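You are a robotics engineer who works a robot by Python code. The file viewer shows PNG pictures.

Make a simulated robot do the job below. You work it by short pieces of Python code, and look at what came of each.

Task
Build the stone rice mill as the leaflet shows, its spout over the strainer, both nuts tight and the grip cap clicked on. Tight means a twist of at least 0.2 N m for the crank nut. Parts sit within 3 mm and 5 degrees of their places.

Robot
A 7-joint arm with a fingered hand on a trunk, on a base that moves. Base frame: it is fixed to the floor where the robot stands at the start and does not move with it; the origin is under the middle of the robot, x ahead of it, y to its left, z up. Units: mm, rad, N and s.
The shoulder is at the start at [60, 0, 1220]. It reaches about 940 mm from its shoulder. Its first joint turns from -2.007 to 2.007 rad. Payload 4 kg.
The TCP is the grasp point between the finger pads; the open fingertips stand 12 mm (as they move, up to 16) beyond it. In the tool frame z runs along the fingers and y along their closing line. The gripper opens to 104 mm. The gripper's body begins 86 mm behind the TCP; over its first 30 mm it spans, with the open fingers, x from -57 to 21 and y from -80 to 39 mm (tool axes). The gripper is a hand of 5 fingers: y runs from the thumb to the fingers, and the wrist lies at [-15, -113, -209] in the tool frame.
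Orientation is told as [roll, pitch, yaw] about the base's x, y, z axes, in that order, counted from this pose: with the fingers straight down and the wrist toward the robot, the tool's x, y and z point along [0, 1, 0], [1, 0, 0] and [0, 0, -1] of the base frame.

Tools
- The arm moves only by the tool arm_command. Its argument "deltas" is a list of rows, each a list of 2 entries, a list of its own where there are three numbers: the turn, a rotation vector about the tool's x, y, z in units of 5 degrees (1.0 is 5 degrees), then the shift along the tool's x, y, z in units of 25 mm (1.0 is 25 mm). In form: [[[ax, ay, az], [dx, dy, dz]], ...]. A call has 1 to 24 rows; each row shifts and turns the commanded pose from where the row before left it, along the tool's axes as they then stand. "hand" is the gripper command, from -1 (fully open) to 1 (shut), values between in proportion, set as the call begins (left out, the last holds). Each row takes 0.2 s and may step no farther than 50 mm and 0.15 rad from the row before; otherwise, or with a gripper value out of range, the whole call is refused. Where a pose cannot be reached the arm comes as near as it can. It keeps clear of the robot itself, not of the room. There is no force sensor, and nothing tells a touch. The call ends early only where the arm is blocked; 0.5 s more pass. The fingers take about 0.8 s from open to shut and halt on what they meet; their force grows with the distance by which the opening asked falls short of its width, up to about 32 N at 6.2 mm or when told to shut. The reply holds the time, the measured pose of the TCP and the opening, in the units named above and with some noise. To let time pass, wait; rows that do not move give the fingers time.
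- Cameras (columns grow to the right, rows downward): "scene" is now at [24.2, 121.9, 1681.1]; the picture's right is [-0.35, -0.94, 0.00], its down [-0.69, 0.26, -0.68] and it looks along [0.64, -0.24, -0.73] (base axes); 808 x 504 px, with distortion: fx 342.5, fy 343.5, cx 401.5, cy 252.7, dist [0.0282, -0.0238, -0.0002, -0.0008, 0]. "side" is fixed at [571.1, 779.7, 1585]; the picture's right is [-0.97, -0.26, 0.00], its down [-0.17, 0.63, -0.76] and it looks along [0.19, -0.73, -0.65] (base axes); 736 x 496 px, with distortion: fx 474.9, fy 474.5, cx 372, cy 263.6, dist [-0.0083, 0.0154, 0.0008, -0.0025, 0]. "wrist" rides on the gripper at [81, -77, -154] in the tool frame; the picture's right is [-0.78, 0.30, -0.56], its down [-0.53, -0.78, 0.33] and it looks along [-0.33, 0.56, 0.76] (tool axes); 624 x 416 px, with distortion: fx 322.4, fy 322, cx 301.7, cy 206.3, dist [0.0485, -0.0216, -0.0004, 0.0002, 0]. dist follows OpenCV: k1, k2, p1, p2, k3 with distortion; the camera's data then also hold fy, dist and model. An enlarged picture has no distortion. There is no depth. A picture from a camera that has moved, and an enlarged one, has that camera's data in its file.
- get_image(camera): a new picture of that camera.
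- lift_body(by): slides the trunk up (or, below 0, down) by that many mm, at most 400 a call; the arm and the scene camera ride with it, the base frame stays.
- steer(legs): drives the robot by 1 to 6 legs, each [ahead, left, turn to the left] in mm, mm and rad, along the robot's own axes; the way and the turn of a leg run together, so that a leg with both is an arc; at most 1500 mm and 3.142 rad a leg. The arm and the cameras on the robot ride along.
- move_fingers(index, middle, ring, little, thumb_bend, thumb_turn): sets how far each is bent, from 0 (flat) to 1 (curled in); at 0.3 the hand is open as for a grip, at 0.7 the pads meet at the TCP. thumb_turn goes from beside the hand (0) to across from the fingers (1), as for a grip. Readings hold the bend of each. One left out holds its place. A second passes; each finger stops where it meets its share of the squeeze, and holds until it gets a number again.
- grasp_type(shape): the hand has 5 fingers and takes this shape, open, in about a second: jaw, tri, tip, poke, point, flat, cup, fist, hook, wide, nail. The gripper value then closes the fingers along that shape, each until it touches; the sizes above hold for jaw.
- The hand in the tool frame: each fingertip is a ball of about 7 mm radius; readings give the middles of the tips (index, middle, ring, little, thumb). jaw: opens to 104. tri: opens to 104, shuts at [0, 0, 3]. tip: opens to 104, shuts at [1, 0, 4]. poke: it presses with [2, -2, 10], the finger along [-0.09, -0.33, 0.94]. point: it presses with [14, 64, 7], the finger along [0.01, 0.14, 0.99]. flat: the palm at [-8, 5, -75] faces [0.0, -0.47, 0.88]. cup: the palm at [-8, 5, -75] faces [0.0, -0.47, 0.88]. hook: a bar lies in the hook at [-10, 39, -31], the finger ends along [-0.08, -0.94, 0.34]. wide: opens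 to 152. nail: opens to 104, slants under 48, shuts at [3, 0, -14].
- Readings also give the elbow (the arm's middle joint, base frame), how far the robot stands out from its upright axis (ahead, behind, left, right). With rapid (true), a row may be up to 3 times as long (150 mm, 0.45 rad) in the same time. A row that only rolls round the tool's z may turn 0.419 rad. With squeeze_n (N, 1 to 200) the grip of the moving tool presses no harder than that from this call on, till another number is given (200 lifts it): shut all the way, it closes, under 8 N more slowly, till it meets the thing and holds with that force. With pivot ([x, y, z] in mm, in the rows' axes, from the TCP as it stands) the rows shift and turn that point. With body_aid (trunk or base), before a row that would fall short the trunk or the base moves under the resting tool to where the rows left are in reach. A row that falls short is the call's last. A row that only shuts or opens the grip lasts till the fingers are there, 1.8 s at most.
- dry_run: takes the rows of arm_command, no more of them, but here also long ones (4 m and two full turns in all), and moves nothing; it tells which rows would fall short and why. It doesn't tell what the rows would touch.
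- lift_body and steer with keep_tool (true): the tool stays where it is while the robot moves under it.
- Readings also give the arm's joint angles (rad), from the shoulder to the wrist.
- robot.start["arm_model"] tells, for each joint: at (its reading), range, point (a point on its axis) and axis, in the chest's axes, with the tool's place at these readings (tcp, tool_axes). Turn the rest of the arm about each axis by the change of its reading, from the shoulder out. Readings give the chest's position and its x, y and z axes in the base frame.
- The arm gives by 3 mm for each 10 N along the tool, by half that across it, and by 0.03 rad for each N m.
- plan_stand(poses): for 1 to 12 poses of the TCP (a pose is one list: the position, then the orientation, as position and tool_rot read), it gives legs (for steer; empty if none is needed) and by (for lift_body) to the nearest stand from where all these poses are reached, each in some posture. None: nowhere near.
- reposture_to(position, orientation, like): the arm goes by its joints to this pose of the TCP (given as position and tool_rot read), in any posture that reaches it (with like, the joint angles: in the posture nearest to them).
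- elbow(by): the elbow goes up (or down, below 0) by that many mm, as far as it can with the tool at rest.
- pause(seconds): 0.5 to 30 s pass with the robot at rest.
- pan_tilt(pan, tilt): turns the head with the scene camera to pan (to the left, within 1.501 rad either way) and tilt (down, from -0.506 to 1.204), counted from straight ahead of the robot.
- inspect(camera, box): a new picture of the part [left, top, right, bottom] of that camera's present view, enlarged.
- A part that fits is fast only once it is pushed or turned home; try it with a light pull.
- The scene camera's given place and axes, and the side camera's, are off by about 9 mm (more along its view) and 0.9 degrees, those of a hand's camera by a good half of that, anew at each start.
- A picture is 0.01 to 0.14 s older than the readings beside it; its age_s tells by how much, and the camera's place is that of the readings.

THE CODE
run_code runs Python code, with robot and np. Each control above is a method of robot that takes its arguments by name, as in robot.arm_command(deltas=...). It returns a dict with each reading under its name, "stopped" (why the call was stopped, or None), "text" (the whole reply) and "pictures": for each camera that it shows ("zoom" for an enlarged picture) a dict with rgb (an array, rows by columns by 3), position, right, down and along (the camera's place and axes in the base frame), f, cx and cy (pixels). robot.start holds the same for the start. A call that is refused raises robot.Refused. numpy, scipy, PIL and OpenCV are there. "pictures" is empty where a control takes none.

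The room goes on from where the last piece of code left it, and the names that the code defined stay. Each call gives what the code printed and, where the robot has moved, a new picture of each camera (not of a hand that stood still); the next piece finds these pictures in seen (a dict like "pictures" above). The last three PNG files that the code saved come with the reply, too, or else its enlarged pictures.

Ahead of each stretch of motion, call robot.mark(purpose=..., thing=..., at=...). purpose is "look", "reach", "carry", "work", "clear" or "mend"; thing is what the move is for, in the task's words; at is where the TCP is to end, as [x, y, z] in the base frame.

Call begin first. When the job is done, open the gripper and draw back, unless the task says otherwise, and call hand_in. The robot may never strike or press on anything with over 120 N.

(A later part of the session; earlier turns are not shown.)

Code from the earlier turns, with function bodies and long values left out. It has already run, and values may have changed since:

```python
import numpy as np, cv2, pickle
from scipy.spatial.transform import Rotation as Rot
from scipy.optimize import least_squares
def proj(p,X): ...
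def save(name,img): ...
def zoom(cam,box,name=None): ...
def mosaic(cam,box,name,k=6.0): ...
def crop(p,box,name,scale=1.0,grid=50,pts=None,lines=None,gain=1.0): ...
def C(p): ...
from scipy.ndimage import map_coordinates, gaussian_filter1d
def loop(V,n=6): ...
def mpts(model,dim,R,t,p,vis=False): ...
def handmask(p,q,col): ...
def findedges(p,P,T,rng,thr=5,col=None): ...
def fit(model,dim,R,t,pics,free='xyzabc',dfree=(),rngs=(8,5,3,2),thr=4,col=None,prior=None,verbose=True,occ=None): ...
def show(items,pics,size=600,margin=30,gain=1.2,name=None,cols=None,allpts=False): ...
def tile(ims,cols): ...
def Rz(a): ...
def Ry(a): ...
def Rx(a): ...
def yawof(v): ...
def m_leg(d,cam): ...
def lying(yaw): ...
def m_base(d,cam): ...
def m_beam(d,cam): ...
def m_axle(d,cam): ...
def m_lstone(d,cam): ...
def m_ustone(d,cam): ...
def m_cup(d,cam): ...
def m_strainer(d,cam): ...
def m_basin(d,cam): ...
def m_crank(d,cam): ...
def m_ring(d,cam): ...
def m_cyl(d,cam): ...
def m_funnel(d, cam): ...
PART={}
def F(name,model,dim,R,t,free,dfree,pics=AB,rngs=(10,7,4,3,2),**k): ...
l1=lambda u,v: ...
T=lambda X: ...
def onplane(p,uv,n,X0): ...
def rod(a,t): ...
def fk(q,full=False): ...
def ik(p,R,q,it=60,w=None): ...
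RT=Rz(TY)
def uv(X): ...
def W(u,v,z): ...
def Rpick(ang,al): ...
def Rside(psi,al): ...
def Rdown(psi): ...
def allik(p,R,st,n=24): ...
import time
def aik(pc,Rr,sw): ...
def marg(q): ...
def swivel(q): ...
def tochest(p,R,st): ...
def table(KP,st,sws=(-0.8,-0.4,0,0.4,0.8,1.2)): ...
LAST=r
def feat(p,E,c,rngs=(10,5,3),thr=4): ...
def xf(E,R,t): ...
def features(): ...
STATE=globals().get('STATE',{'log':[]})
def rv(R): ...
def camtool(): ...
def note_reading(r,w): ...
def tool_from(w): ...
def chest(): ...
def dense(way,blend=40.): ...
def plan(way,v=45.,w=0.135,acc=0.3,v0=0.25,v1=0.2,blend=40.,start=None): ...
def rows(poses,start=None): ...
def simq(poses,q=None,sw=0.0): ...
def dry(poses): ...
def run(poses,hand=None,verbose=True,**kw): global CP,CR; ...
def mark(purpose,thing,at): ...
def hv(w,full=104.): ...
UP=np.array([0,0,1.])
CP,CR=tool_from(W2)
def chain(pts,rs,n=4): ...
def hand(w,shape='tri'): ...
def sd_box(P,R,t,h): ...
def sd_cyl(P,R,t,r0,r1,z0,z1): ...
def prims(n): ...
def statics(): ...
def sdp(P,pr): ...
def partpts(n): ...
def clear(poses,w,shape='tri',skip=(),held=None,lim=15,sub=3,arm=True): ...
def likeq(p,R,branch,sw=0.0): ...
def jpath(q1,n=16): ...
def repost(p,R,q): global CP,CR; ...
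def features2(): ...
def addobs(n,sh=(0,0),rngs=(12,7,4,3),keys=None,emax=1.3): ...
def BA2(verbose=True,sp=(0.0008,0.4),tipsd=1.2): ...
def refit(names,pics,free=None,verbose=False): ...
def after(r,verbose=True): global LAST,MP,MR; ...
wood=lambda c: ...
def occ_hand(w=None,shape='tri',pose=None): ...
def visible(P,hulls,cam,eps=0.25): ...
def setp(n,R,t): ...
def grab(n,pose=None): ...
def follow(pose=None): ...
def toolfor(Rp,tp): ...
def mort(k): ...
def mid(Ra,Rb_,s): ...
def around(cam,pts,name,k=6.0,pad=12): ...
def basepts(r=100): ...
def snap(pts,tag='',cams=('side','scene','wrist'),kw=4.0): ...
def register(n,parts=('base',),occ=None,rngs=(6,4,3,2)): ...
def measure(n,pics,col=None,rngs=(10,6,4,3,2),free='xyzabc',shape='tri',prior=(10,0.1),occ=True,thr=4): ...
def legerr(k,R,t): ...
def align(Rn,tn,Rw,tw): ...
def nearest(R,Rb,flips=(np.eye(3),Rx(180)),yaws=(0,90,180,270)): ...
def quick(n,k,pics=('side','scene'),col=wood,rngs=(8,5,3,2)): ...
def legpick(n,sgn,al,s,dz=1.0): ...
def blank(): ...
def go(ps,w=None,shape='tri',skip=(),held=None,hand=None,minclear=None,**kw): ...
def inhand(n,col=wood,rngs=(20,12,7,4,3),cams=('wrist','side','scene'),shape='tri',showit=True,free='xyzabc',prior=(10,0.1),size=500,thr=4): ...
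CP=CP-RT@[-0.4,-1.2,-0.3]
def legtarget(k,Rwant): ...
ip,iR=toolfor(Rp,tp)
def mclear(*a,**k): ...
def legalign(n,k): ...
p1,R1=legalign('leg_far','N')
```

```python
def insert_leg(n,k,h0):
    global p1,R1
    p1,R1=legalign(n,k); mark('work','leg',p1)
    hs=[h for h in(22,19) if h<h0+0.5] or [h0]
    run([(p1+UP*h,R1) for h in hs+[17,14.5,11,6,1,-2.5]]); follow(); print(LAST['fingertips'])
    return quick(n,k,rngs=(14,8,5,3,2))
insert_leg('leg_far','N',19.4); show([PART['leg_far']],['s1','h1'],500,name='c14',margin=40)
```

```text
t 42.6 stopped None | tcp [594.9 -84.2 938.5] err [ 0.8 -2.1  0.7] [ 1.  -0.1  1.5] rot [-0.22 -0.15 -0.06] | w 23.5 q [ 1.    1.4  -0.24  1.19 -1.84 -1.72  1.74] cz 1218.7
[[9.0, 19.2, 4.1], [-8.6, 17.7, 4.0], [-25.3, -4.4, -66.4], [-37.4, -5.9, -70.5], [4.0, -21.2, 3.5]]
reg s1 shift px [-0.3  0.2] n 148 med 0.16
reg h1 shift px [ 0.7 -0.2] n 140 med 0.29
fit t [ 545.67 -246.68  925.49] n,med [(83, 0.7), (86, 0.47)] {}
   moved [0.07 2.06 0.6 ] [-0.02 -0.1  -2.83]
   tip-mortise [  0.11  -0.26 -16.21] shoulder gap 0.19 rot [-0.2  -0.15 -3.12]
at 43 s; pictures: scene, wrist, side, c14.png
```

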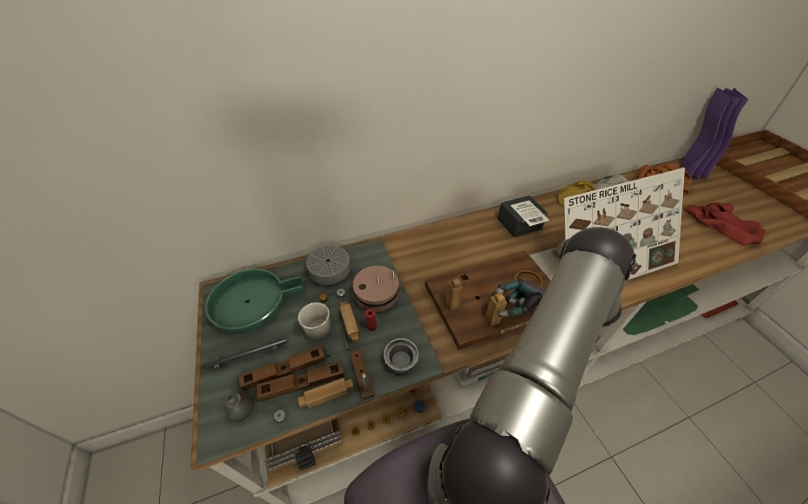

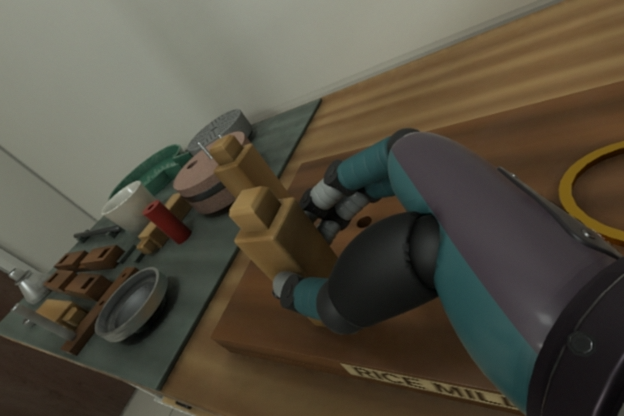

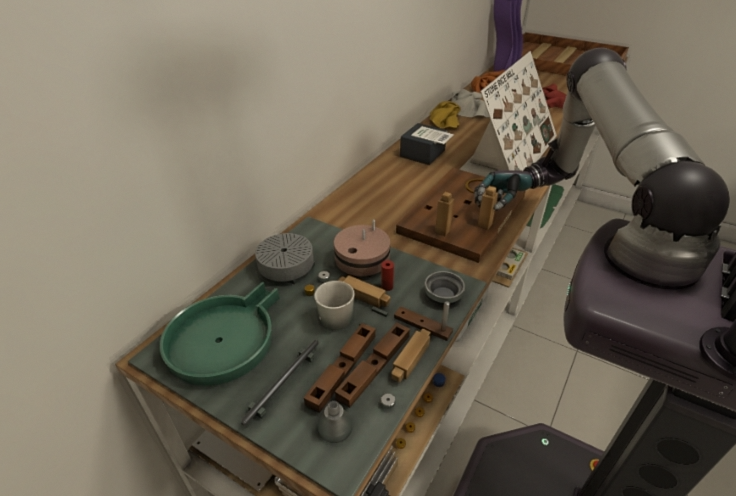

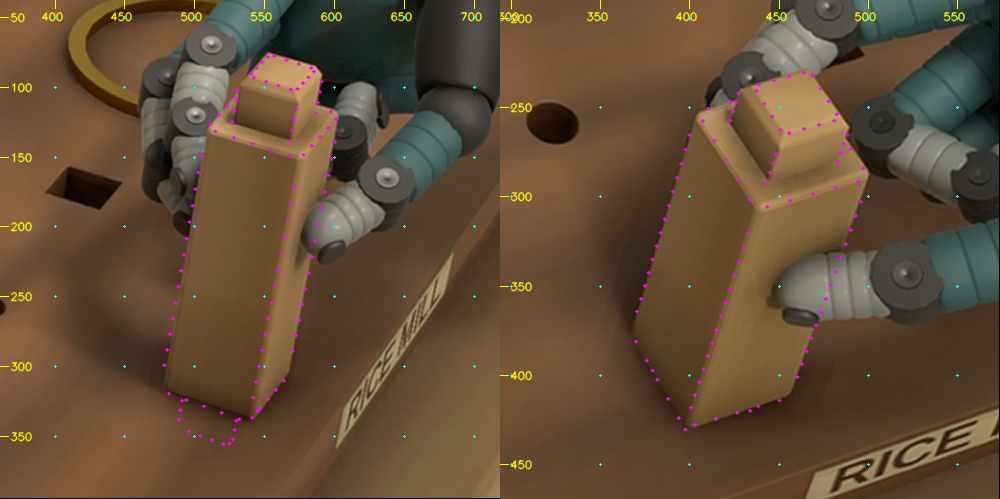

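```python
setp('leg_far',nearest(PART['leg_far'][2],PART['base'][2]),mort('N')+UP*47.4)
gp,gR=legpick('leg_mid',1,45,30,dz=2.5); gp=gp+gR[:,1]*1.0; print(uv(gp))
back=CP-CR[:,2]*40+UP*25
way=[(back,CR,30),(back+UP*100+RT@[10,30,0],mid(CR,gR,0.1),80),(gp+UP*180+RT@[0,-30,0],mid(CR,gR,0.93),90),(gp+UP*90,gR,30),(gp+UP*55,gR)]
ps=plan(way); print(len(ps)); print(simq(ps)[::4]); clear(ps,44); clear([(gp+UP*55,gR),(gp,gR)],39,sub=10)
assert mclear(ps[3:],44)>8
mark('clear','leg',back); run([(CP,CR)],hand=hv(44,102))
mark('reach','leg',gp); go(ps,hand=hv(39,102))
inhand('leg_mid',cams=('wrist','side'),free='xyzc',rngs=(12,7,4,3))
```

```text
[697.88 288.26 877.97]
22
[[ 1.15  1.37 -0.    1.16 -2.06 -1.61  1.83]
 [ 1.08  1.01 -0.    1.38 -2.07 -1.63  1.62]
 [ 0.89  0.81 -0.    1.68 -2.02 -1.43  1.07]
 [ 0.65  0.63 -0.    1.94 -1.87 -1.19  0.53]
 [ 0.33  0.52 -0.    2.12 -1.58 -0.91 -0.04]
 [ 0.09  0.84 -0.    2.14 -1.01 -0.87 -0.86]]
clear: grip/thumb 4.9@21, leg_far/index 5.9@0, leg_far/thumb 6.8@0, leg_far/middle 7.6@0 of 22
clear: leg_mid/thumb 3.0@1, mat/index 4.3@1, grip/thumb 4.9@1, leg_mid/index 5.5@1, leg_mid/middle 5.5@1, mat/thumb 10.1@1, table/index 11.1@1 of 2
Traceback (most recent call last):
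  File "code46", line 7, in <module>
    assert mclear(ps[3:],44)>8
           ^^^^^^^^^^^^^^^^^^^
AssertionError
at 43 s; pictures: none, as the robot has not moved
```

```python
way[-2]=(gp+UP*105,gR,25); way[-1]=(gp+UP*70,gR)
ps=plan(way); clear(ps,44)
assert mclear(ps[3:],44)>8
mark('clear','leg',back); run([(CP,CR)],hand=hv(44,102))
mark('reach','leg',gp); go(ps,hand=hv(39,102))
inhand('leg_mid',cams=('wrist','side'),free='xyzc',rngs=(12,7,4,3))
```

```text
clear: leg_far/index 5.9@0, leg_far/thumb 6.8@0, leg_far/middle 7.6@0 of 22
t 44.3 stopped None | tcp [595.6 -83.  936.6] err [ 1.5 -1.  -1.2] [ 1.  -0.6 -0.2] rot [-0.19  0.   -0.03] | w 44.8 q [ 0.99  1.4  -0.24  1.19 -1.84 -1.72  1.74] cz 1218.7
t 50.0 stopped None | tcp [697.7 287.2 948.3] err [-0.2 -1.1  0.3] [-0.9 -1.9  0.6] rot [-0.29  0.1   0.19] | w 40.0 q [ 0.19  0.84  0.09  2.14 -1.03 -0.82 -0.91] cz 1219.6
fit t [782.65  60.85 873.82] n,med [(90, 0.65), (79, 0.47)] {}
   moved [-0.16  0.5   0.63] [0.   0.   0.05]
   in tool [29.5  0.9 75.7]
at 50 s; pictures: scene, wrist, side, c51665.png
```

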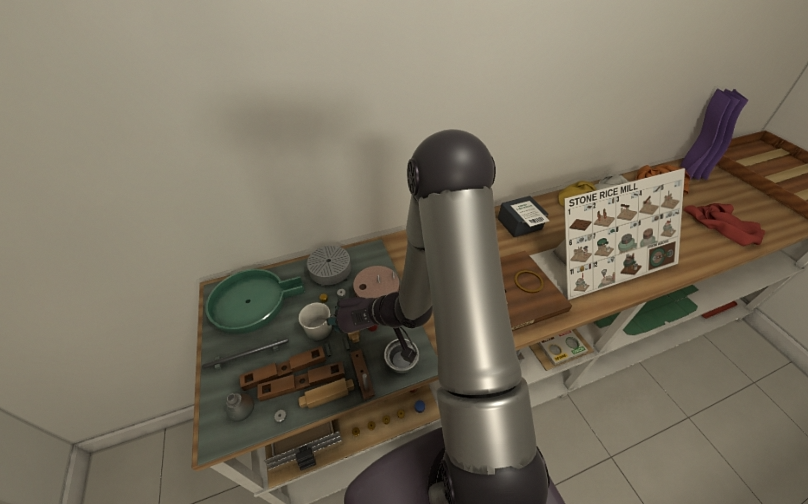

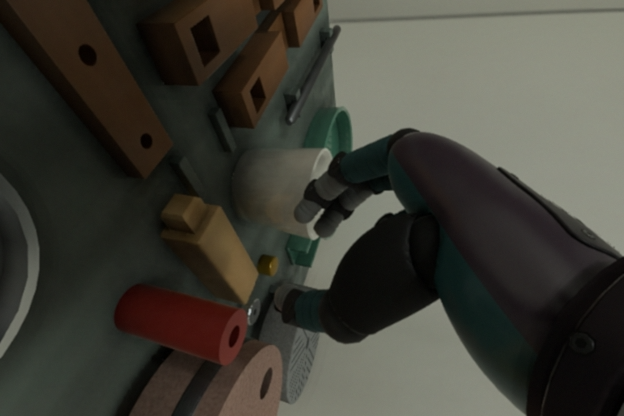

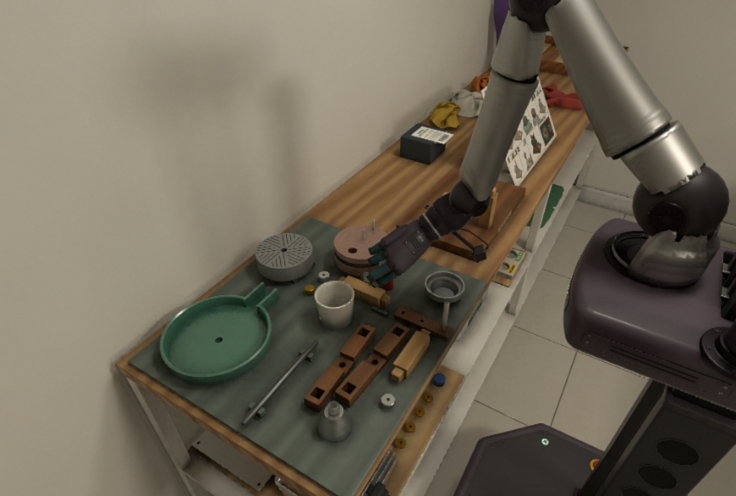

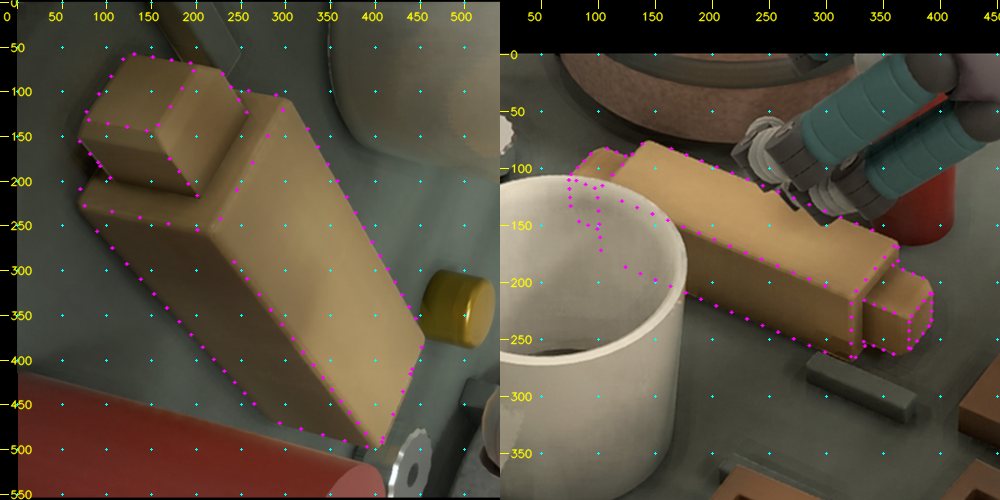

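```python
z1=zoom('wrist',[215,255,319,325],'nutz'); z2=mosaic('wrist',[130,0,340,140],'beamz',k=4); 
save('t4',tile([crop(z1,[0,0,624,416],None,1.3,0,gain=1.5),crop(z2,[0,0,z2['rgb'].shape[1],z2['rgb'].shape[0]],None,1.0,0,gain=1.6)],2))
g2=gp+RT@[0,1.2,0]
go(plan([(g2,gR)],v=22)); run([(CP,CR)],hand=1.0,squeeze_n=15); print(LAST['fingertips'])
inhand('leg_mid',cams=('wrist','side'),rngs=(20,12,7,4,3)); grab('leg_mid')
Rp,tp=legtarget('F',Rside(90,45)); ip,iR=toolfor(Rp,tp); print(uv(ip),np.degrees(rv(iR@Rside(90,45).T)))
way=[(CP+UP*110,CR,40),(W(710,180,1100),mid(CR,iR,0.3),120),(ip+UP*150+RT@[0,10,0],mid(CR,iR,0.97),60),(ip+UP*70,iR,30),(ip+UP*23,iR)]
ps=plan(way,v=48); print(len(ps)); print(simq(ps)[::4]); clear(ps+[(ip,iR)],26,held=('leg_mid',(MP,MR)),lim=25,skip=['base'])
```

```text
t 51.6 stopped None | tcp [697.9 286.9 878.1] err [-0.  -2.5  0.2] [-0.7 -2.5  1. ] rot [-0.01 -0.05  0.3 ] | w 40.1 q [ 0.17  1.07  0.07  2.04 -0.95 -0.91 -1.05] cz 1219.7
t 53.1 stopped None | tcp [698.1 285.5 877.4] err [ 0.2 -3.9 -0.6] [ 1.7 -3.3  0.5] rot [-0.09 -0.1   0.11] | w 28.7 q [ 0.17  1.07  0.07  2.04 -0.95 -0.91 -1.05] cz 1219.6
[[8.2, 17.0, 4.1], [-9.5, 19.7, 3.4], [-24.1, -6.5, -56.8], [-35.8, -8.5, -63.1], [0.0, -23.0, 2.5]]
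fit t [781.84  58.51 873.24] n,med [(22, 0.45), (29, 1.01)] {}
   moved [-0.08 -2.47 -0.57] [ 0.7  -0.46 -1.8 ]
   in tool [-19.7  -0.3  25.6]
[752.81 -79.93 958.11] [-0.2  -1.89  0.75]
22
[[ 0.1   1.01 -0.    2.07 -0.95 -0.94 -0.97]
 [ 0.24  0.58 -0.    2.13 -1.37 -0.83 -0.27]
 [ 0.48  0.51 -0.    1.94 -1.77 -0.96  0.57]
 [ 0.67  0.66 -0.    1.66 -1.93 -1.11  1.18]
 [ 0.8   0.86 -0.    1.32 -2.04 -1.25  1.79]
 [ 0.86  1.17 -0.    1.1  -2.04 -1.24  1.95]]
clear: grip/thumb 11.2@1, table/HELD 12.1@22, mat/HELD 18.8@0, cup/middle 20.2@1, ustone/HELD 21.3@2, mat/index 22.6@0 of 23
at 53 s; pictures: scene, wrist, side, t4.png, c51703.png
```

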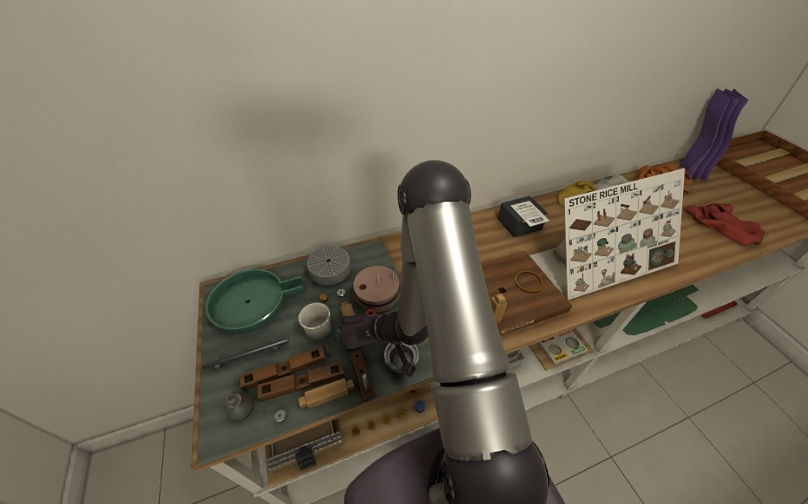

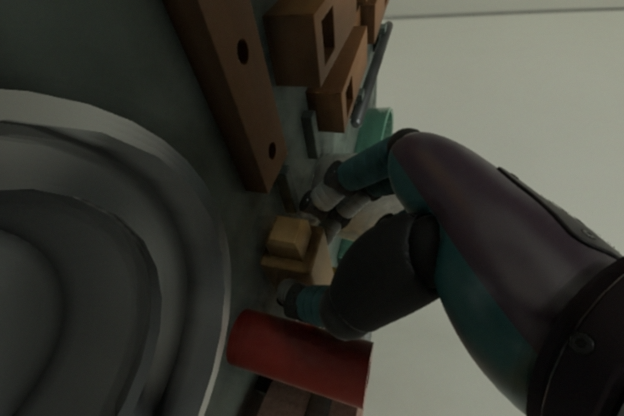

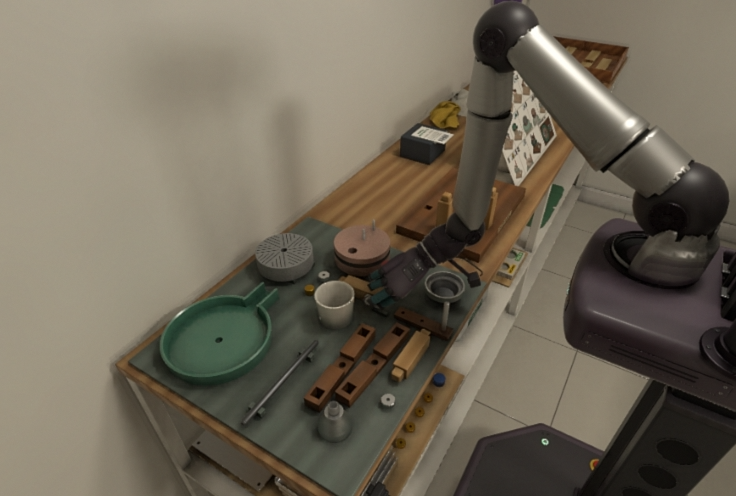

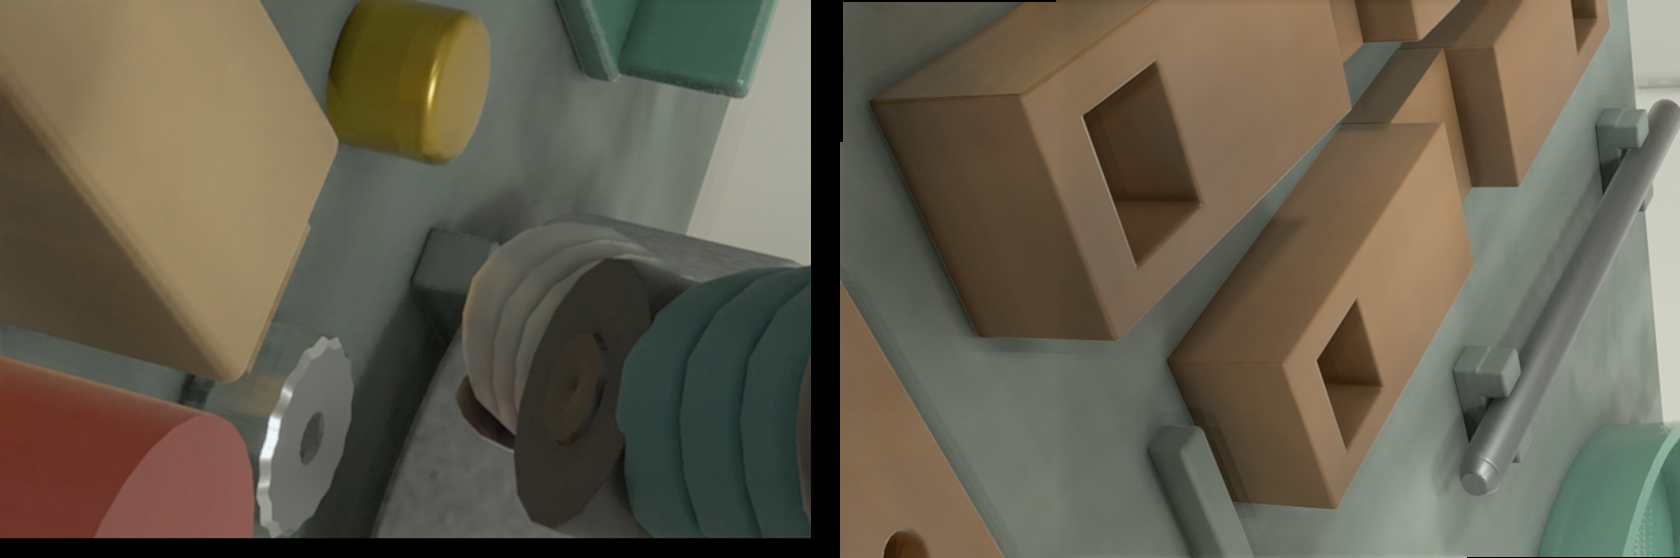

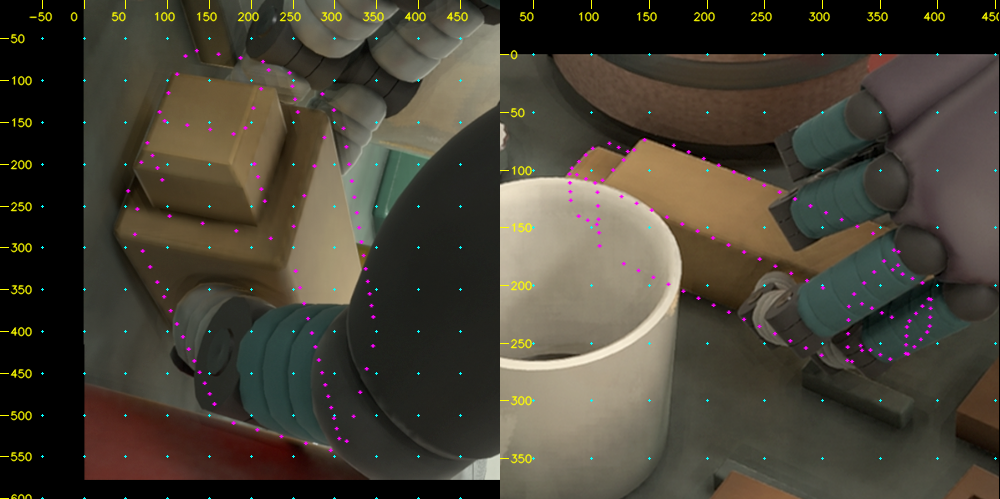

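```python
lib13=r'''
from scipy.optimize import minimize
def gradimg(p,sig):
    g=np.sqrt(cv2.GaussianBlur(p['rgb'].astype(np.float32),(0,0),1.0)+4)*22
    gx=cv2.Sobel(g,cv2.CV_32F,1,0,ksize=3)/8; gy=cv2.Sobel(g,cv2.CV_32F,0,1,ksize=3)/8
    xx,yy,xy=(gx*gx).sum(2),(gy*gy).sum(2),(gx*gy).sum(2); m=np.sqrt(xx+yy)+1e-6; w=np.clip((m-1.0)/4,0,1)/m**2
    return [cv2.GaussianBlur(a*w,(0,0),sig) for a in(xx,yy,xy)]
def coarse(n,pics,sd=(3,3),occ=None,N=2500,free='xyzabc',pivot=None,seed=0):
    m,d,R,t=PART[n]; pics=[C(p) for p in pics]; rs=np.random.RandomState(seed); D=[]; c=t if pivot is None else pivot
    for p in pics:
        P,T,v=mpts(m,d,R,t,p,True)
        if occ is not None: v&=visible(P,occ,p['position'])
        s=p['f']/np.linalg.norm(t-p['position']); P,T=P[v],T[v]
        if len(P)<5: continue
        q=proj(p,P); e=proj(p,P+0.5*T)-q; e/=np.linalg.norm(e,axis=1,keepdims=True)+1e-9
        D.append((p,P-c,np.c_[-e[:,1],e[:,0]],[gradimg(p,max(1.0,a*s)) for a in(0.9,0.35)]))
    msk=np.array([ch in free for ch in 'xyzabc']); sc=np.r_[[sd[0]]*3,[np.radians(sd[1])]*3]*msk
    def score(X,lv):
        Rm=Rot.from_rotvec(X[:,3:]).as_matrix(); tot=0
        for p,P,nn,G in D:
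            Q=np.einsum('kij,nj->kni',Rm,P)+c+X[:,None,:3]; q=proj(p,Q.reshape(-1,3)); xx,yy,xy=[map_coordinates(g,[q[:,1],q[:,0]],order=1).reshape(len(X),-1) for g in G[lv]]
            tot=tot+(xx*nn[:,0]**2+yy*nn[:,1]**2+2*xy*nn[:,0]*nn[:,1]-0.25*(xx+yy)).mean(1)
        return tot
    X=rs.randn(N,6)*sc
    for it,(lv,sg) in enumerate(((0,.4),(0,.25),(0,.15),(1,.1),(1,.06),(1,.04))):
        s=score(X,lv)*(1-0.01*((X/(sc+1e-9))**2).sum(1)); B=X[np.argsort(-s)[:30]]; X=np.vstack([B,np.repeat(B,N//40,0)+rs.randn(30*(N//40),6)*sc*sg])
    s=score(X,1); x=X[s.argmax()]; Rm=Rot.from_rotvec(x[3:]).as_matrix(); setp(n,Rm@R,c+Rm@(t-c)+x[:3])
    print('coarse',uv(PART[n][3]-t).round(1),np.degrees(uv(x[3:])).round(1),'score',s.max().round(3))
'''
open('lib13.py','w').write(lib13); exec(lib13)
coarse('leg_mid',['w1','s1'],(3,4),occ_hand(),pivot=MP)
R2,t2=measure('leg_mid',['w1','s1'],None,rngs=(5,3,2),thr=2.5); setp('leg_mid',R2,t2); print((MR.T@(t2-MP)).round(1))
show([PART['leg_mid']],['w1','s1'],500,name='c15',margin=60,gain=1.6)
```

```text
coarse [ 0.6 -1.4 -0.6] [-0.7  0.1  3.3] score 0.943
fit t [781.69  57.08 872.92] n,med [(54, 0.31), (34, 0.43)] {}
   moved [-0.29 -0.03  0.29] [-0.49 -0.25  0.1 ]
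[-19.6  -1.7  26.1]
at 53 s; pictures: c15.png
```

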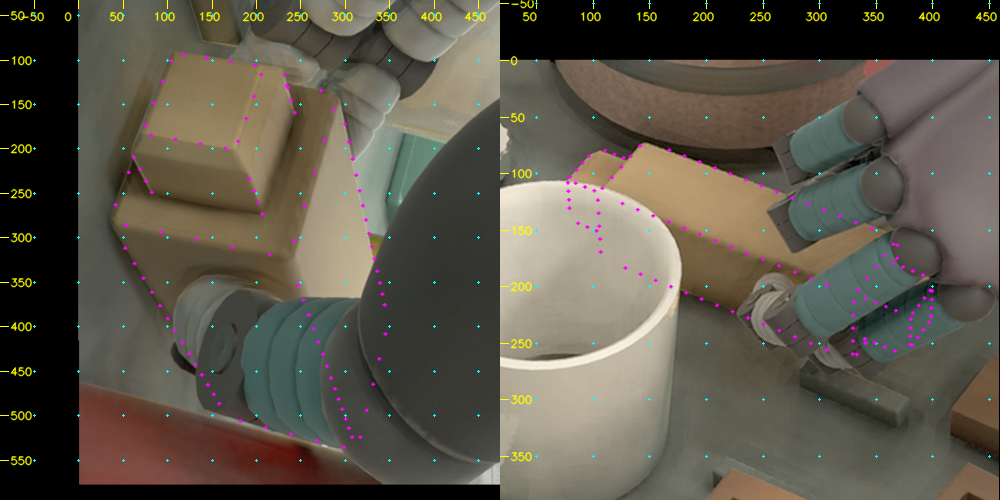

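```python
def look(n,k=None,cams=('side','scene','wrist'),sd=(3,3),shape='tri',ref=('base',),size=500,thr=3,showit=True,free='xyzabc',rngs=(5,3,2),col=None,extra=None):
    pts=partpts(n)
    fx=[c for c in cams if c!='wrist']; names=[{'side':'s1','scene':'h1','wrist':'w1'}[c] for c in cams]; oc=occ_hand(shape=shape) if shape else None
    snap(np.vstack([basepts(100),pts]) if ref and 'base' in ref else pts,'1',fx)
    if 'wrist' in cams: snap(pts if extra is None else np.vstack([pts,extra]),'1',('wrist',))
    if ref:
        import io,contextlib
        with contextlib.redirect_stdout(io.StringIO()):
            for a in names:
                if a!='w1': register(a,ref,occ=oc)
    if sd: coarse(n,names,sd,oc,free=free,pivot=MP if STATE.get('held')==n else None)
    m,d,R,t=PART[n]; d,R2,t2=fit(m,d,R,t,names,free,rngs=rngs,occ=oc,prior=(10,0.1),thr=thr,col=col); setp(n,R2,t2)
    if k: legerr(k,R2,t2)
    if showit: show([PART[n]],names,size,name='c%d'%int(time.time()*10%1000000),margin=50,gain=1.4)
    return R2,t2
grab('leg_mid'); Rp,tp=legtarget('F',Rside(90,45)); ip,iR=toolfor(Rp,tp); print(uv(ip))
way=[(CP+UP*110,CR,40),(W(710,180,1100),mid(CR,iR,0.3),120),(ip+UP*150+RT@[0,10,0],mid(CR,iR,0.97),60),(ip+UP*70,iR,30),(ip+UP*23,iR)]
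ps=plan(way,v=48); assert mclear(ps[2:]+[(ip,iR)],26,held=('leg_mid',(MP,MR)),skip=['base'])>8
mark('carry','leg',ip); go(ps); follow(); print(LAST['fingertips']); look('leg_mid','F')
```

```text
[756.02 -80.33 958.31]
t 59.0 stopped None | tcp [756.3 -81.7 980.5] err [ 0.3 -1.4 -0.8] [-0.7 -0.8 -0.4] rot [-0.33 -0.04 -0.13] | w 24.6 q [ 0.73  1.2  -0.22  1.09 -1.88 -1.3   1.96] cz 1219.7
[[7.5, 17.4, 4.3], [-9.0, 17.3, 3.1], [-23.9, -3.7, -66.6], [-37.3, -5.1, -71.5], [1.4, -21.7, 2.2]]
coarse [ 0.3  0.5 -0.4] [ 0.1  1.9 -0.5] score 1.514
fit t [ 698.64 -294.82  947.72] n,med [(82, 0.69), (92, 0.57), (51, 0.51)] {}
   tip-mortise [-1.01 -1.23  6.06] shoulder gap 22.45 rot [-0.23  1.74 -0.93]
at 59 s; pictures: scene, wrist, side, c517757.png
```

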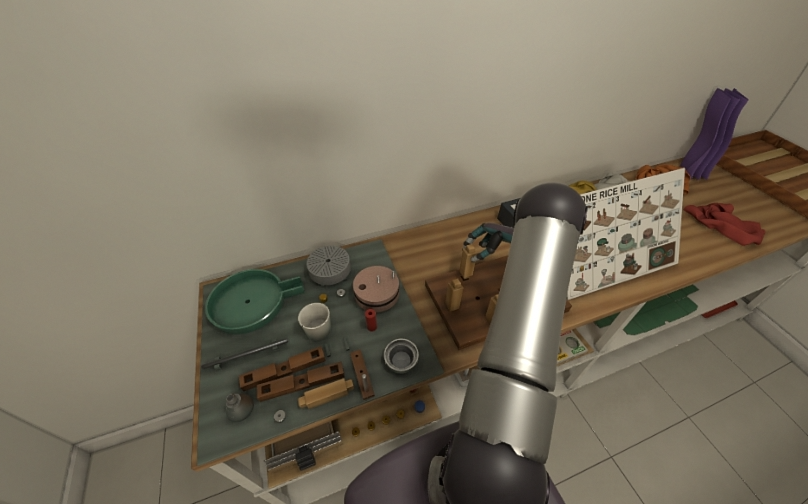

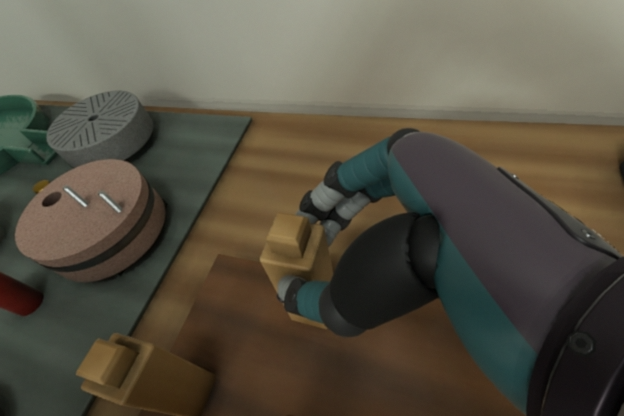

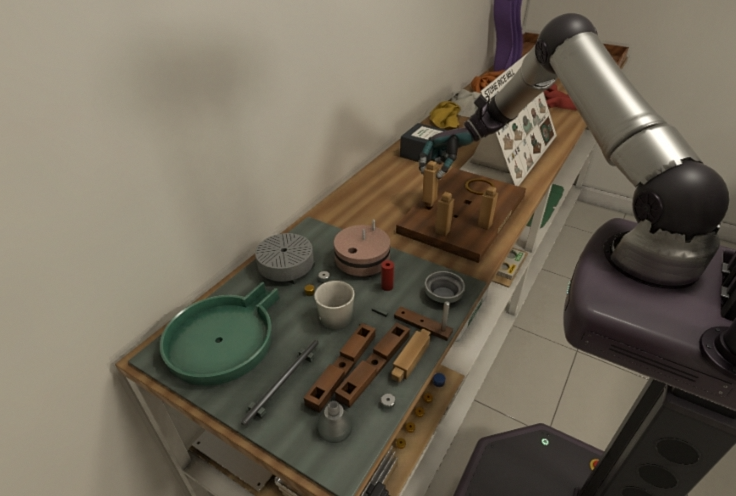

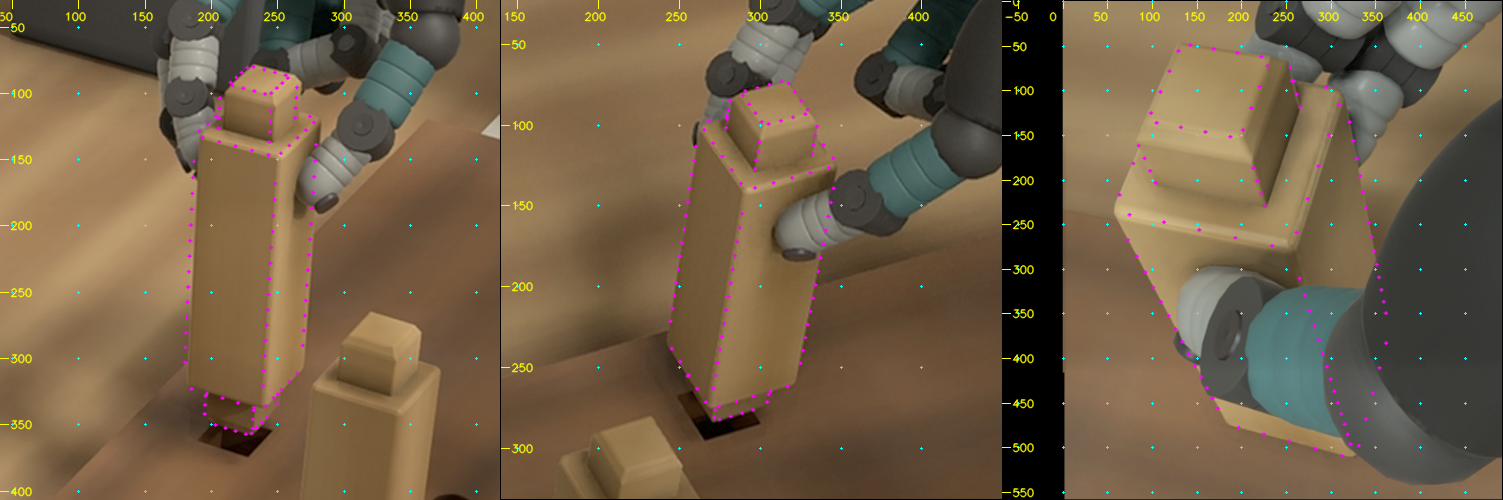

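```python
m,d,R,t=PART['leg_mid']
for fr in('xyz','xyzab','xyzabc'):
    d_,R2,t2=fit(m,d,R,t,['s1','h1'],fr,rngs=(5,3,2),occ=occ_hand(),thr=3); legerr('F',R2,t2)
d_,R2,t2=fit(m,d,R,t,['s1','h1'],'xyzab',rngs=(5,3,2),occ=occ_hand(),thr=3,verbose=False); setp('leg_mid',R2,t2)
show([PART['leg_mid']],['s1','h1'],700,name='c16',margin=20,gain=1.3)
```

```text
fit t [ 697.45 -292.87  949.5 ] n,med [(99, 0.57), (96, 0.75)] {}
   tip-mortise [-2.72  0.28  7.83] shoulder gap 24.22 rot [-0.23  1.74 -0.93]
fit t [ 697.37 -292.79  949.45] n,med [(91, 0.41), (96, 0.66)] {}
   tip-mortise [-2.39  0.39  7.77] shoulder gap 24.16 rot [-0.19  1.34 -0.93]
fit t [ 697.52 -293.22  949.08] n,med [(95, 0.52), (96, 0.28)] {}
   tip-mortise [-2.11  0.09  7.4 ] shoulder gap 23.8 rot [-0.14  1.34 -2.89]
at 59 s; pictures: c16.png
```

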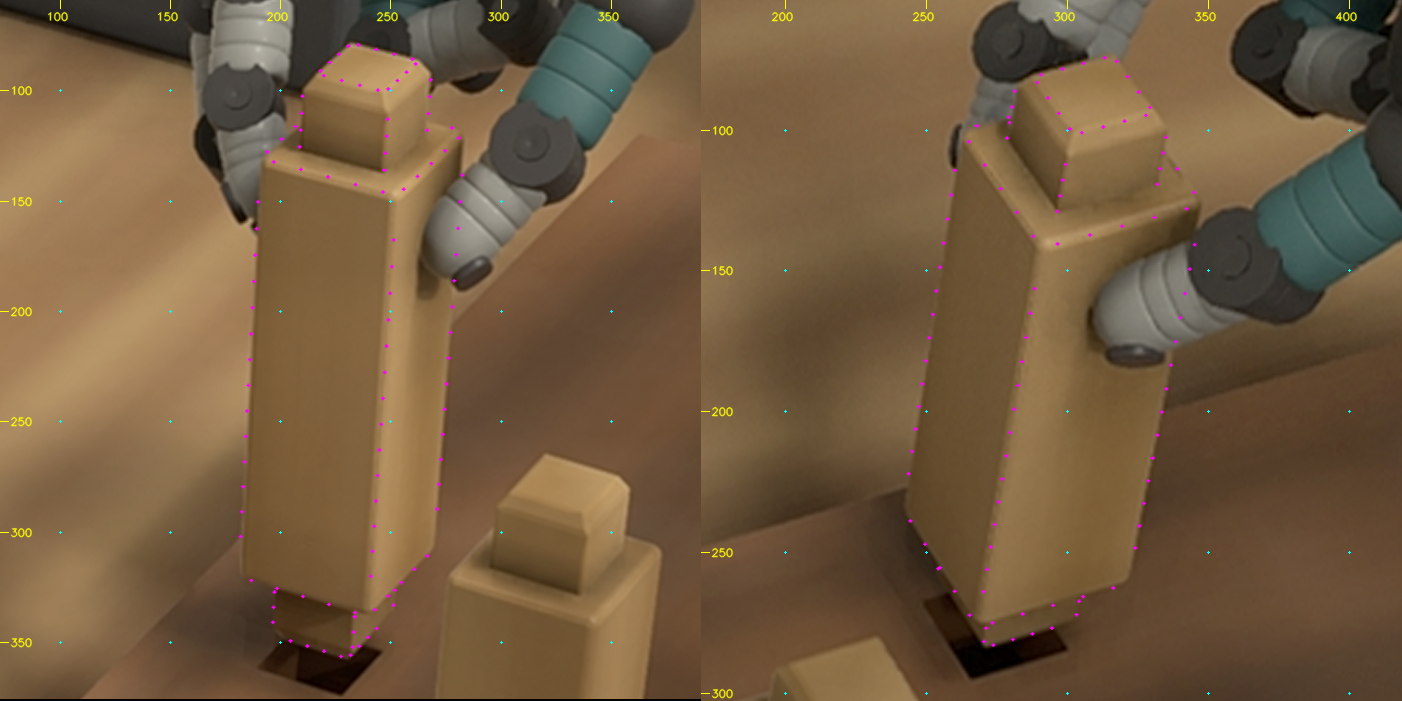

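```python
lib14=r'''
def fit2(model,dim,R,t,pics,free='xyzabc',rngs=(5,3,2),thr=3,col=None,occ=None,verbose=True,wsd=0.7,prior=(10,0.1)):
    R=np.array(R,float); t=np.array(t,float); Ri,ti=R.copy(),t.copy(); pics=[C(p) if isinstance(p,str) else p for p in pics]; idx=['xyzabc'.index(c) for c in free]; k=len(idx)
    sg=[]
    for p in pics:
        e=t-p['position']; D=np.linalg.norm(e); e/=D; a=np.cross(e,p['down']); a/=np.linalg.norm(a); s=wsd if p['cam']=='wrist' else 0.3
        sg.append(np.c_[a*s,np.cross(e,a)*s,e*(0.008*D+0.5)])
    nu=np.zeros((len(pics),3))
    def sh(p,i,v): q=dict(p); q['position']=p['position']+sg[i]@v; return q
    def un(x):
        v=np.zeros(6); v[idx]=x[:k]; return Rot.from_rotvec(v[3:]*0.01).as_matrix()@R,t+v[:3],x[k:].reshape(-1,3)
    for rng in rngs:
        M=[]
        for i,p in enumerate(pics):
            p=sh(p,i,nu[i]); P,T,v=mpts(model,dim,R,t,p,True); s=p['f']/np.linalg.norm(t-p['position'])
            if occ is not None: v&=visible(P,occ,p['position'],0)
            v&=(P-p['position'])@p['along']>20
            q,n,ok,g=findedges(p,P,T,int(round(rng*max(1,s/4))),thr,col); ok&=v; M.append((q[ok],n[ok],ok,np.clip(g[ok]/12,0.4,1)/max(1,s/4)))
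        def f(x):
            R2,t2,v=un(x); r=[]
            for i,(p,(q,n,ok,w)) in enumerate(zip(pics,M)):
                p=sh(p,i,v[i]); P,T=mpts(model,dim,R2,t2,p); e=((proj(p,P[ok])-q)*n).sum(1)*w; c=max(0.7,rng/4); r.append(np.sign(e)*c*np.sqrt(np.log1p((e/c)**2)))
            r.append(v.ravel()*1.2); r.append(np.r_[(t2-ti)/prior[0],Rot.from_matrix(R2@Ri.T).as_rotvec()/prior[1]])
            return np.concatenate(r)
        s=least_squares(f,np.r_[np.zeros(k),nu.ravel()],max_nfev=20); R,t,nu=un(s.x)
    if verbose:
        j=0; out=[]
        for m in M: n=m[2].sum(); rr=s.fun[j:j+n]; j+=n; out.append((int(n),round(float(np.median(abs(rr))),2) if n else None))
        print('fit2',uv(t).round(1),out,'cam shifts',[uv(sg[i]@nu[i]).round(1).tolist() for i in range(len(pics))])
    return dim,R,t
def look(n,k=None,cams=('side','scene','wrist'),sd=(3,3),shape='tri',ref=('base',),size=500,thr=3,showit=True,free='xyzabc',rngs=(5,3,2),col=None,extra=None,new=True):
    pts=partpts(n)
    fx=[c for c in cams if c!='wrist']; names=[{'side':'s1','scene':'h1','wrist':'w1'}[c] for c in cams]; oc=occ_hand(shape=shape) if shape else None
    if new:
        snap(np.vstack([basepts(100),pts]) if ref and 'base' in ref else pts,'1',fx)
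        if 'wrist' in cams: snap(pts if extra is None else np.vstack([pts,extra]),'1',('wrist',))
        if ref:
            import io,contextlib
            with contextlib.redirect_stdout(io.StringIO()):
                for a in names:
                    if a!='w1': register(a,ref,occ=oc)
    if sd: coarse(n,names,sd,oc,free=free,pivot=MP if STATE.get('held')==n else None)
    m,d,R,t=PART[n]; d,R2,t2=fit2(m,d,R,t,names,free,rngs=rngs,occ=oc,thr=thr,col=col); setp(n,R2,t2)
    if k: legerr(k,R2,t2)
    if showit: show([PART[n]],names,size,name='c%d'%int(time.time()*10%1000000),margin=50,gain=1.4)
    return R2,t2
'''
open('lib14.py','w').write(lib14); exec(lib14)
look('leg_mid','F',new=False,sd=None,showit=False)
def insert_leg(n,k,h0):
    global p1,R1
    p1,R1=legalign(n,k); mark('work','leg',p1)
    hs=[h for h in(22,19) if h<h0+0.5] or [h0]
    run([(p1+UP*h,R1) for h in hs+[17,14.5,11,6,1,-2.5]]); follow(); print(LAST['fingertips'])
    return look(n,k)
insert_leg('leg_mid','F',23)
```

```text
fit2 [753.  -75.3 948.8] [(99, 0.47), (97, 0.27), (24, 0.39)] cam shifts [[-2.4, 5.8, 3.8], [0.1, -0.0, -0.1], [-0.3, 0.1, -1.2]]
   tip-mortise [-1.91 -0.07  7.08] shoulder gap 23.47 rot [-0.26  1.21 -2.74]
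t 61.0 stopped None | tcp [756.5 -82.4 957.8] err [ 0.4 -1.9  1.6] [ 0.5 -0.6  1.8] rot [ 0.02 -0.04 -0.19] | w 25.2 q [ 0.74  1.28 -0.21  1.   -1.89 -1.33  1.93] cz 1219.8
[[8.6, 17.1, 3.6], [-9.0, 17.3, 3.1], [-23.9, -3.7, -66.6], [-37.3, -5.1, -71.5], [-0.4, -22.4, 1.9]]
coarse [ 1.1 -1.6 -0.3] [-0.1 -0.2  2.2] score 1.424
fit2 [754.1 -76.8 925.7] [(84, 0.46), (91, 0.29), (50, 0.44)] cam shifts [[-4.2, 10.0, 6.5], [-1.1, 0.5, 1.5], [-1.1, 0.1, 1.0]]
   tip-mortise [  0.84  -0.69 -15.99] shoulder gap 0.41 rot [ 0.57 -0.23  0.15]
at 61 s; pictures: scene, wrist, side, c518601.png
```

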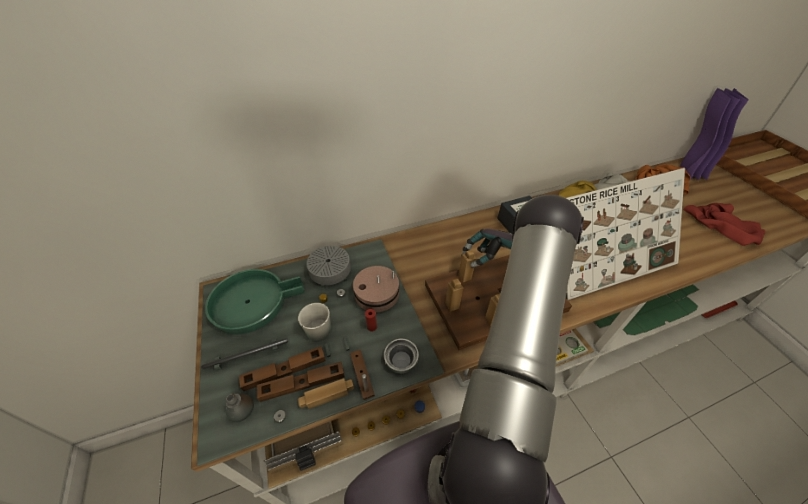

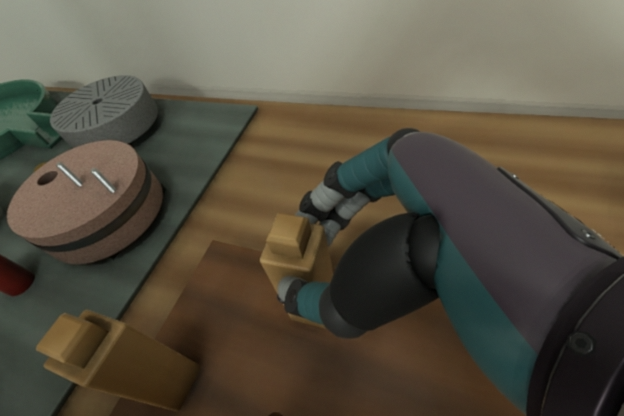

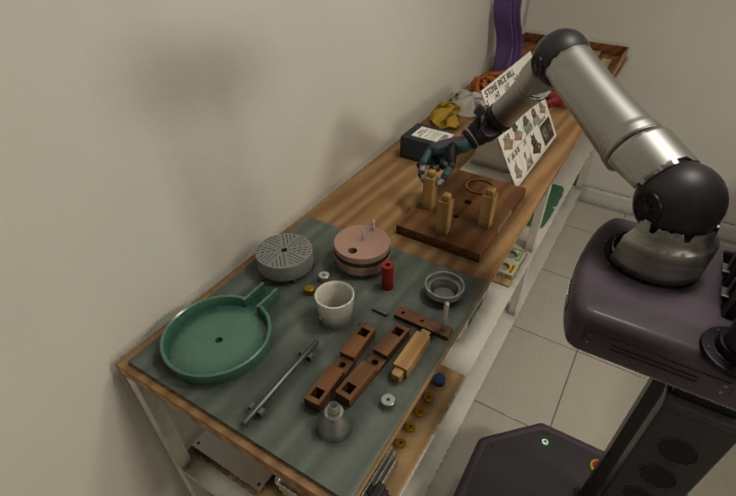

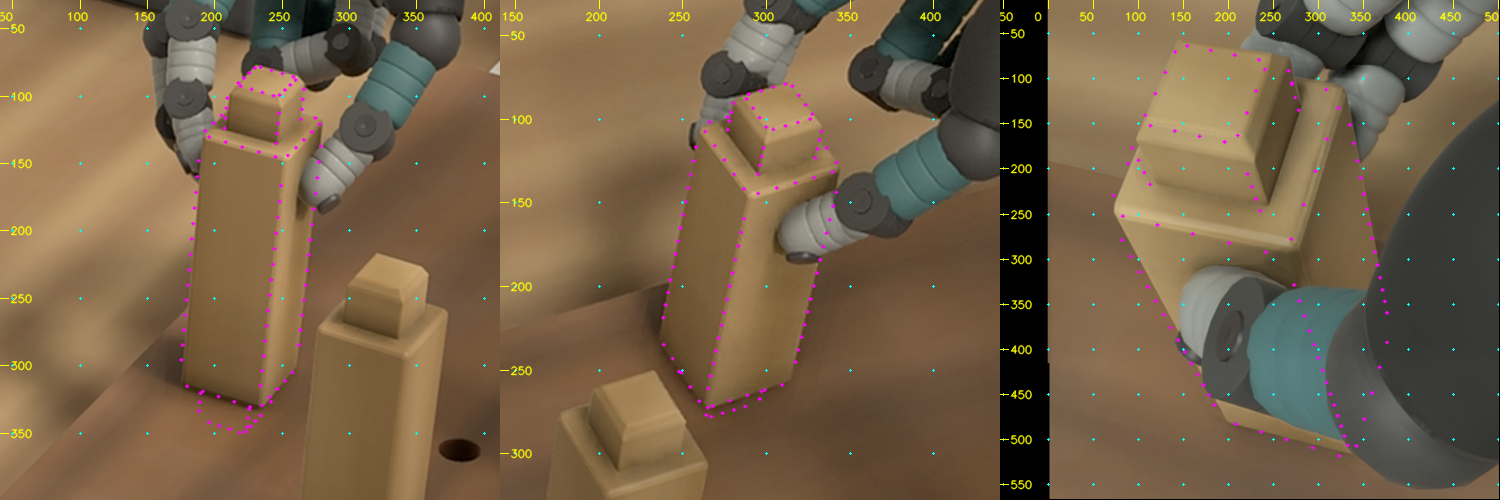

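```python
setp('leg_mid',nearest(PART['leg_mid'][2],PART['base'][2]),mort('F')+UP*47.4); STATE['held']=None
print(uv(PART['leg_near'][3]),uv(PART['leg_near'][2][:,2]))
gp,gR=legpick('leg_near',-1,35,28,dz=3); gp=gp-gR[:,1]*1.3; print(uv(gp)); clear([(gp+UP*40,gR),(gp,gR)],36,sub=10)
back=CP-CR[:,2]*40+UP*20
Rm=RT@Ry(-20)@RT.T@mid(CR,gR,0.55)
way=[(back,CR,30),(back+UP*70+RT@[-10,30,0],mid(CR,gR,0.06),60),(W(650,190,1100),Rm,150),(gp+UP*130,mid(Rm,gR,0.9),70),(gp+UP*60,gR,20),(gp+UP*28,gR)]
ps=plan(way); print(len(ps)); print(simq(ps)); clear(ps,44)
Rr=Rside(90,35); pr=mort('R')+UP*(47.4+28)-Rr[:,2]*3.5; print(likeq(pr,Rr,1),likeq(pr,Rr,-1)); clear([(pr+UP*60,Rr),(pr,Rr)],44,lim=40)
```

```text
[559.13 385.58 872.97] [-0.  1.  0.]
[557.74 415.58 878.87]
clear: beamN/middle -1.6@1, leg_near/middle 1.7@1, leg_near/index 1.7@1, beamN/index 2.8@1, leg_near/thumb 3.8@1, mat/index 6.0@1, mat/thumb 10.6@1, table/index 12.8@1 of 2
19
[[ 0.86  1.26 -0.    0.98 -2.09 -1.26  2.  ]
 [ 0.87  1.23 -0.    0.95 -2.12 -1.3   2.05]
 [ 0.86  1.1  -0.    1.06 -2.13 -1.28  2.05]
 [ 0.83  0.92 -0.    1.28 -2.11 -1.17  1.97]
 [ 0.78  0.76 -0.    1.55 -2.02 -1.01  1.81]
 [ 0.73  0.61 -0.    1.78 -1.88 -0.85  1.62]
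 [ 0.65  0.48 -0.    1.99 -1.68 -0.71  1.39]
 [ 0.54  0.36 -0.    2.16 -1.4  -0.59  1.12]
 [ 0.38  0.27 -0.    2.31 -1.   -0.48  0.78]
 [ 0.17  0.21 -0.    2.42 -0.42 -0.41  0.3 ]
 [-0.09  0.19  0.    2.47  0.28 -0.43 -0.25]
 [-0.36  0.23  0.    2.47  0.85 -0.54 -0.66]
 [-0.59  0.31  0.    2.41  1.25 -0.65 -0.9 ]
 [-0.77  0.41  0.    2.3   1.56 -0.76 -1.08]
 [-0.91  0.53  0.    2.17  1.79 -0.86 -1.23]
 [-1.    0.68  0.    2.04  1.94 -0.93 -1.32]
 [-1.01  0.82  0.    1.97  1.94 -0.94 -1.29]
 [-1.01  0.9   0.    1.93  1.91 -0.93 -1.24]
 [-1.01  0.95  0.    1.92  1.89 -0.92 -1.21]]
clear: leg_mid/thumb 3.5@0, leg_near/index 9.7@18, leg_mid/index 9.8@0, leg_mid/middle 10.1@0, beamN/index 10.8@18, leg_near/thumb 14.8@18 of 19
[ 1.05  1.4  -0.    0.82  1.02  1.5  -1.11] [ 1.05  1.4  -0.    0.82 -2.12 -1.5   2.03]
clear: leaflet/wrist 29.7@1, leaflet/palm 37.0@1 of 2
at 61 s; pictures: none, as the robot has not moved
```

```python
gp,gR=legpick('leg_near',-1,35,28,dz=4.5); gp=gp-gR[:,1]*1.3
way[-3:]=[(gp+UP*130,mid(Rm,gR,0.9),70),(gp+UP*60,gR,20),(gp+UP*25,gR)]; ps=plan(way)
mark('clear','leg',back); run([(CP,CR)],hand=hv(48,102))
mark('reach','leg',gp); go(ps[:4]+ps[4:],hand=hv(48,102)) if False else None
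n0=3
go(ps[:n0]+ps[n0:],hand=hv(48,102)) if False else None
go(ps); print(LAST['fingertips'])
look('leg_near',cams=('wrist','side'),ref=None,sd=None,free='xyzc',rngs=(8,5,3,2)); print((MR.T@(PART['leg_near'][3]-MP)).round(1))
```

```text
t 62.5 stopped None | tcp [755.8 -81.6 957.4] err [-0.3 -1.1  1.2] [-0.6 -1.6  0. ] rot [-0.05  0.03 -0.08] | w 49.2 q [ 0.74  1.28 -0.21  1.   -1.89 -1.33  1.93] cz 1219.7
t 68.1 stopped None | tcp [557.7 415.3 905.8] err [-0.  -0.2  0.4] [-0.8  1.1  0.8] rot [-0.07 -0.01  0.1 ] | w 49.1 q [-1.07  0.95 -0.08  1.93  1.93 -0.86 -1.23] cz 1219.9
[[9.4, 31.1, 4.7], [-8.1, 32.3, 4.4], [-24.8, -6.1, -54.8], [-35.4, -9.4, -61.4], [-0.6, -32.7, 3.1]]
fit2 [559.4 385.1 871.8] [(72, 0.28), (42, 0.3)] cam shifts [[0.0, -1.2, -0.3], [0.3, -0.4, -0.7]]
[-5.2  1.6 45.2]
at 68 s; pictures: scene, wrist, side, c519240.png
```

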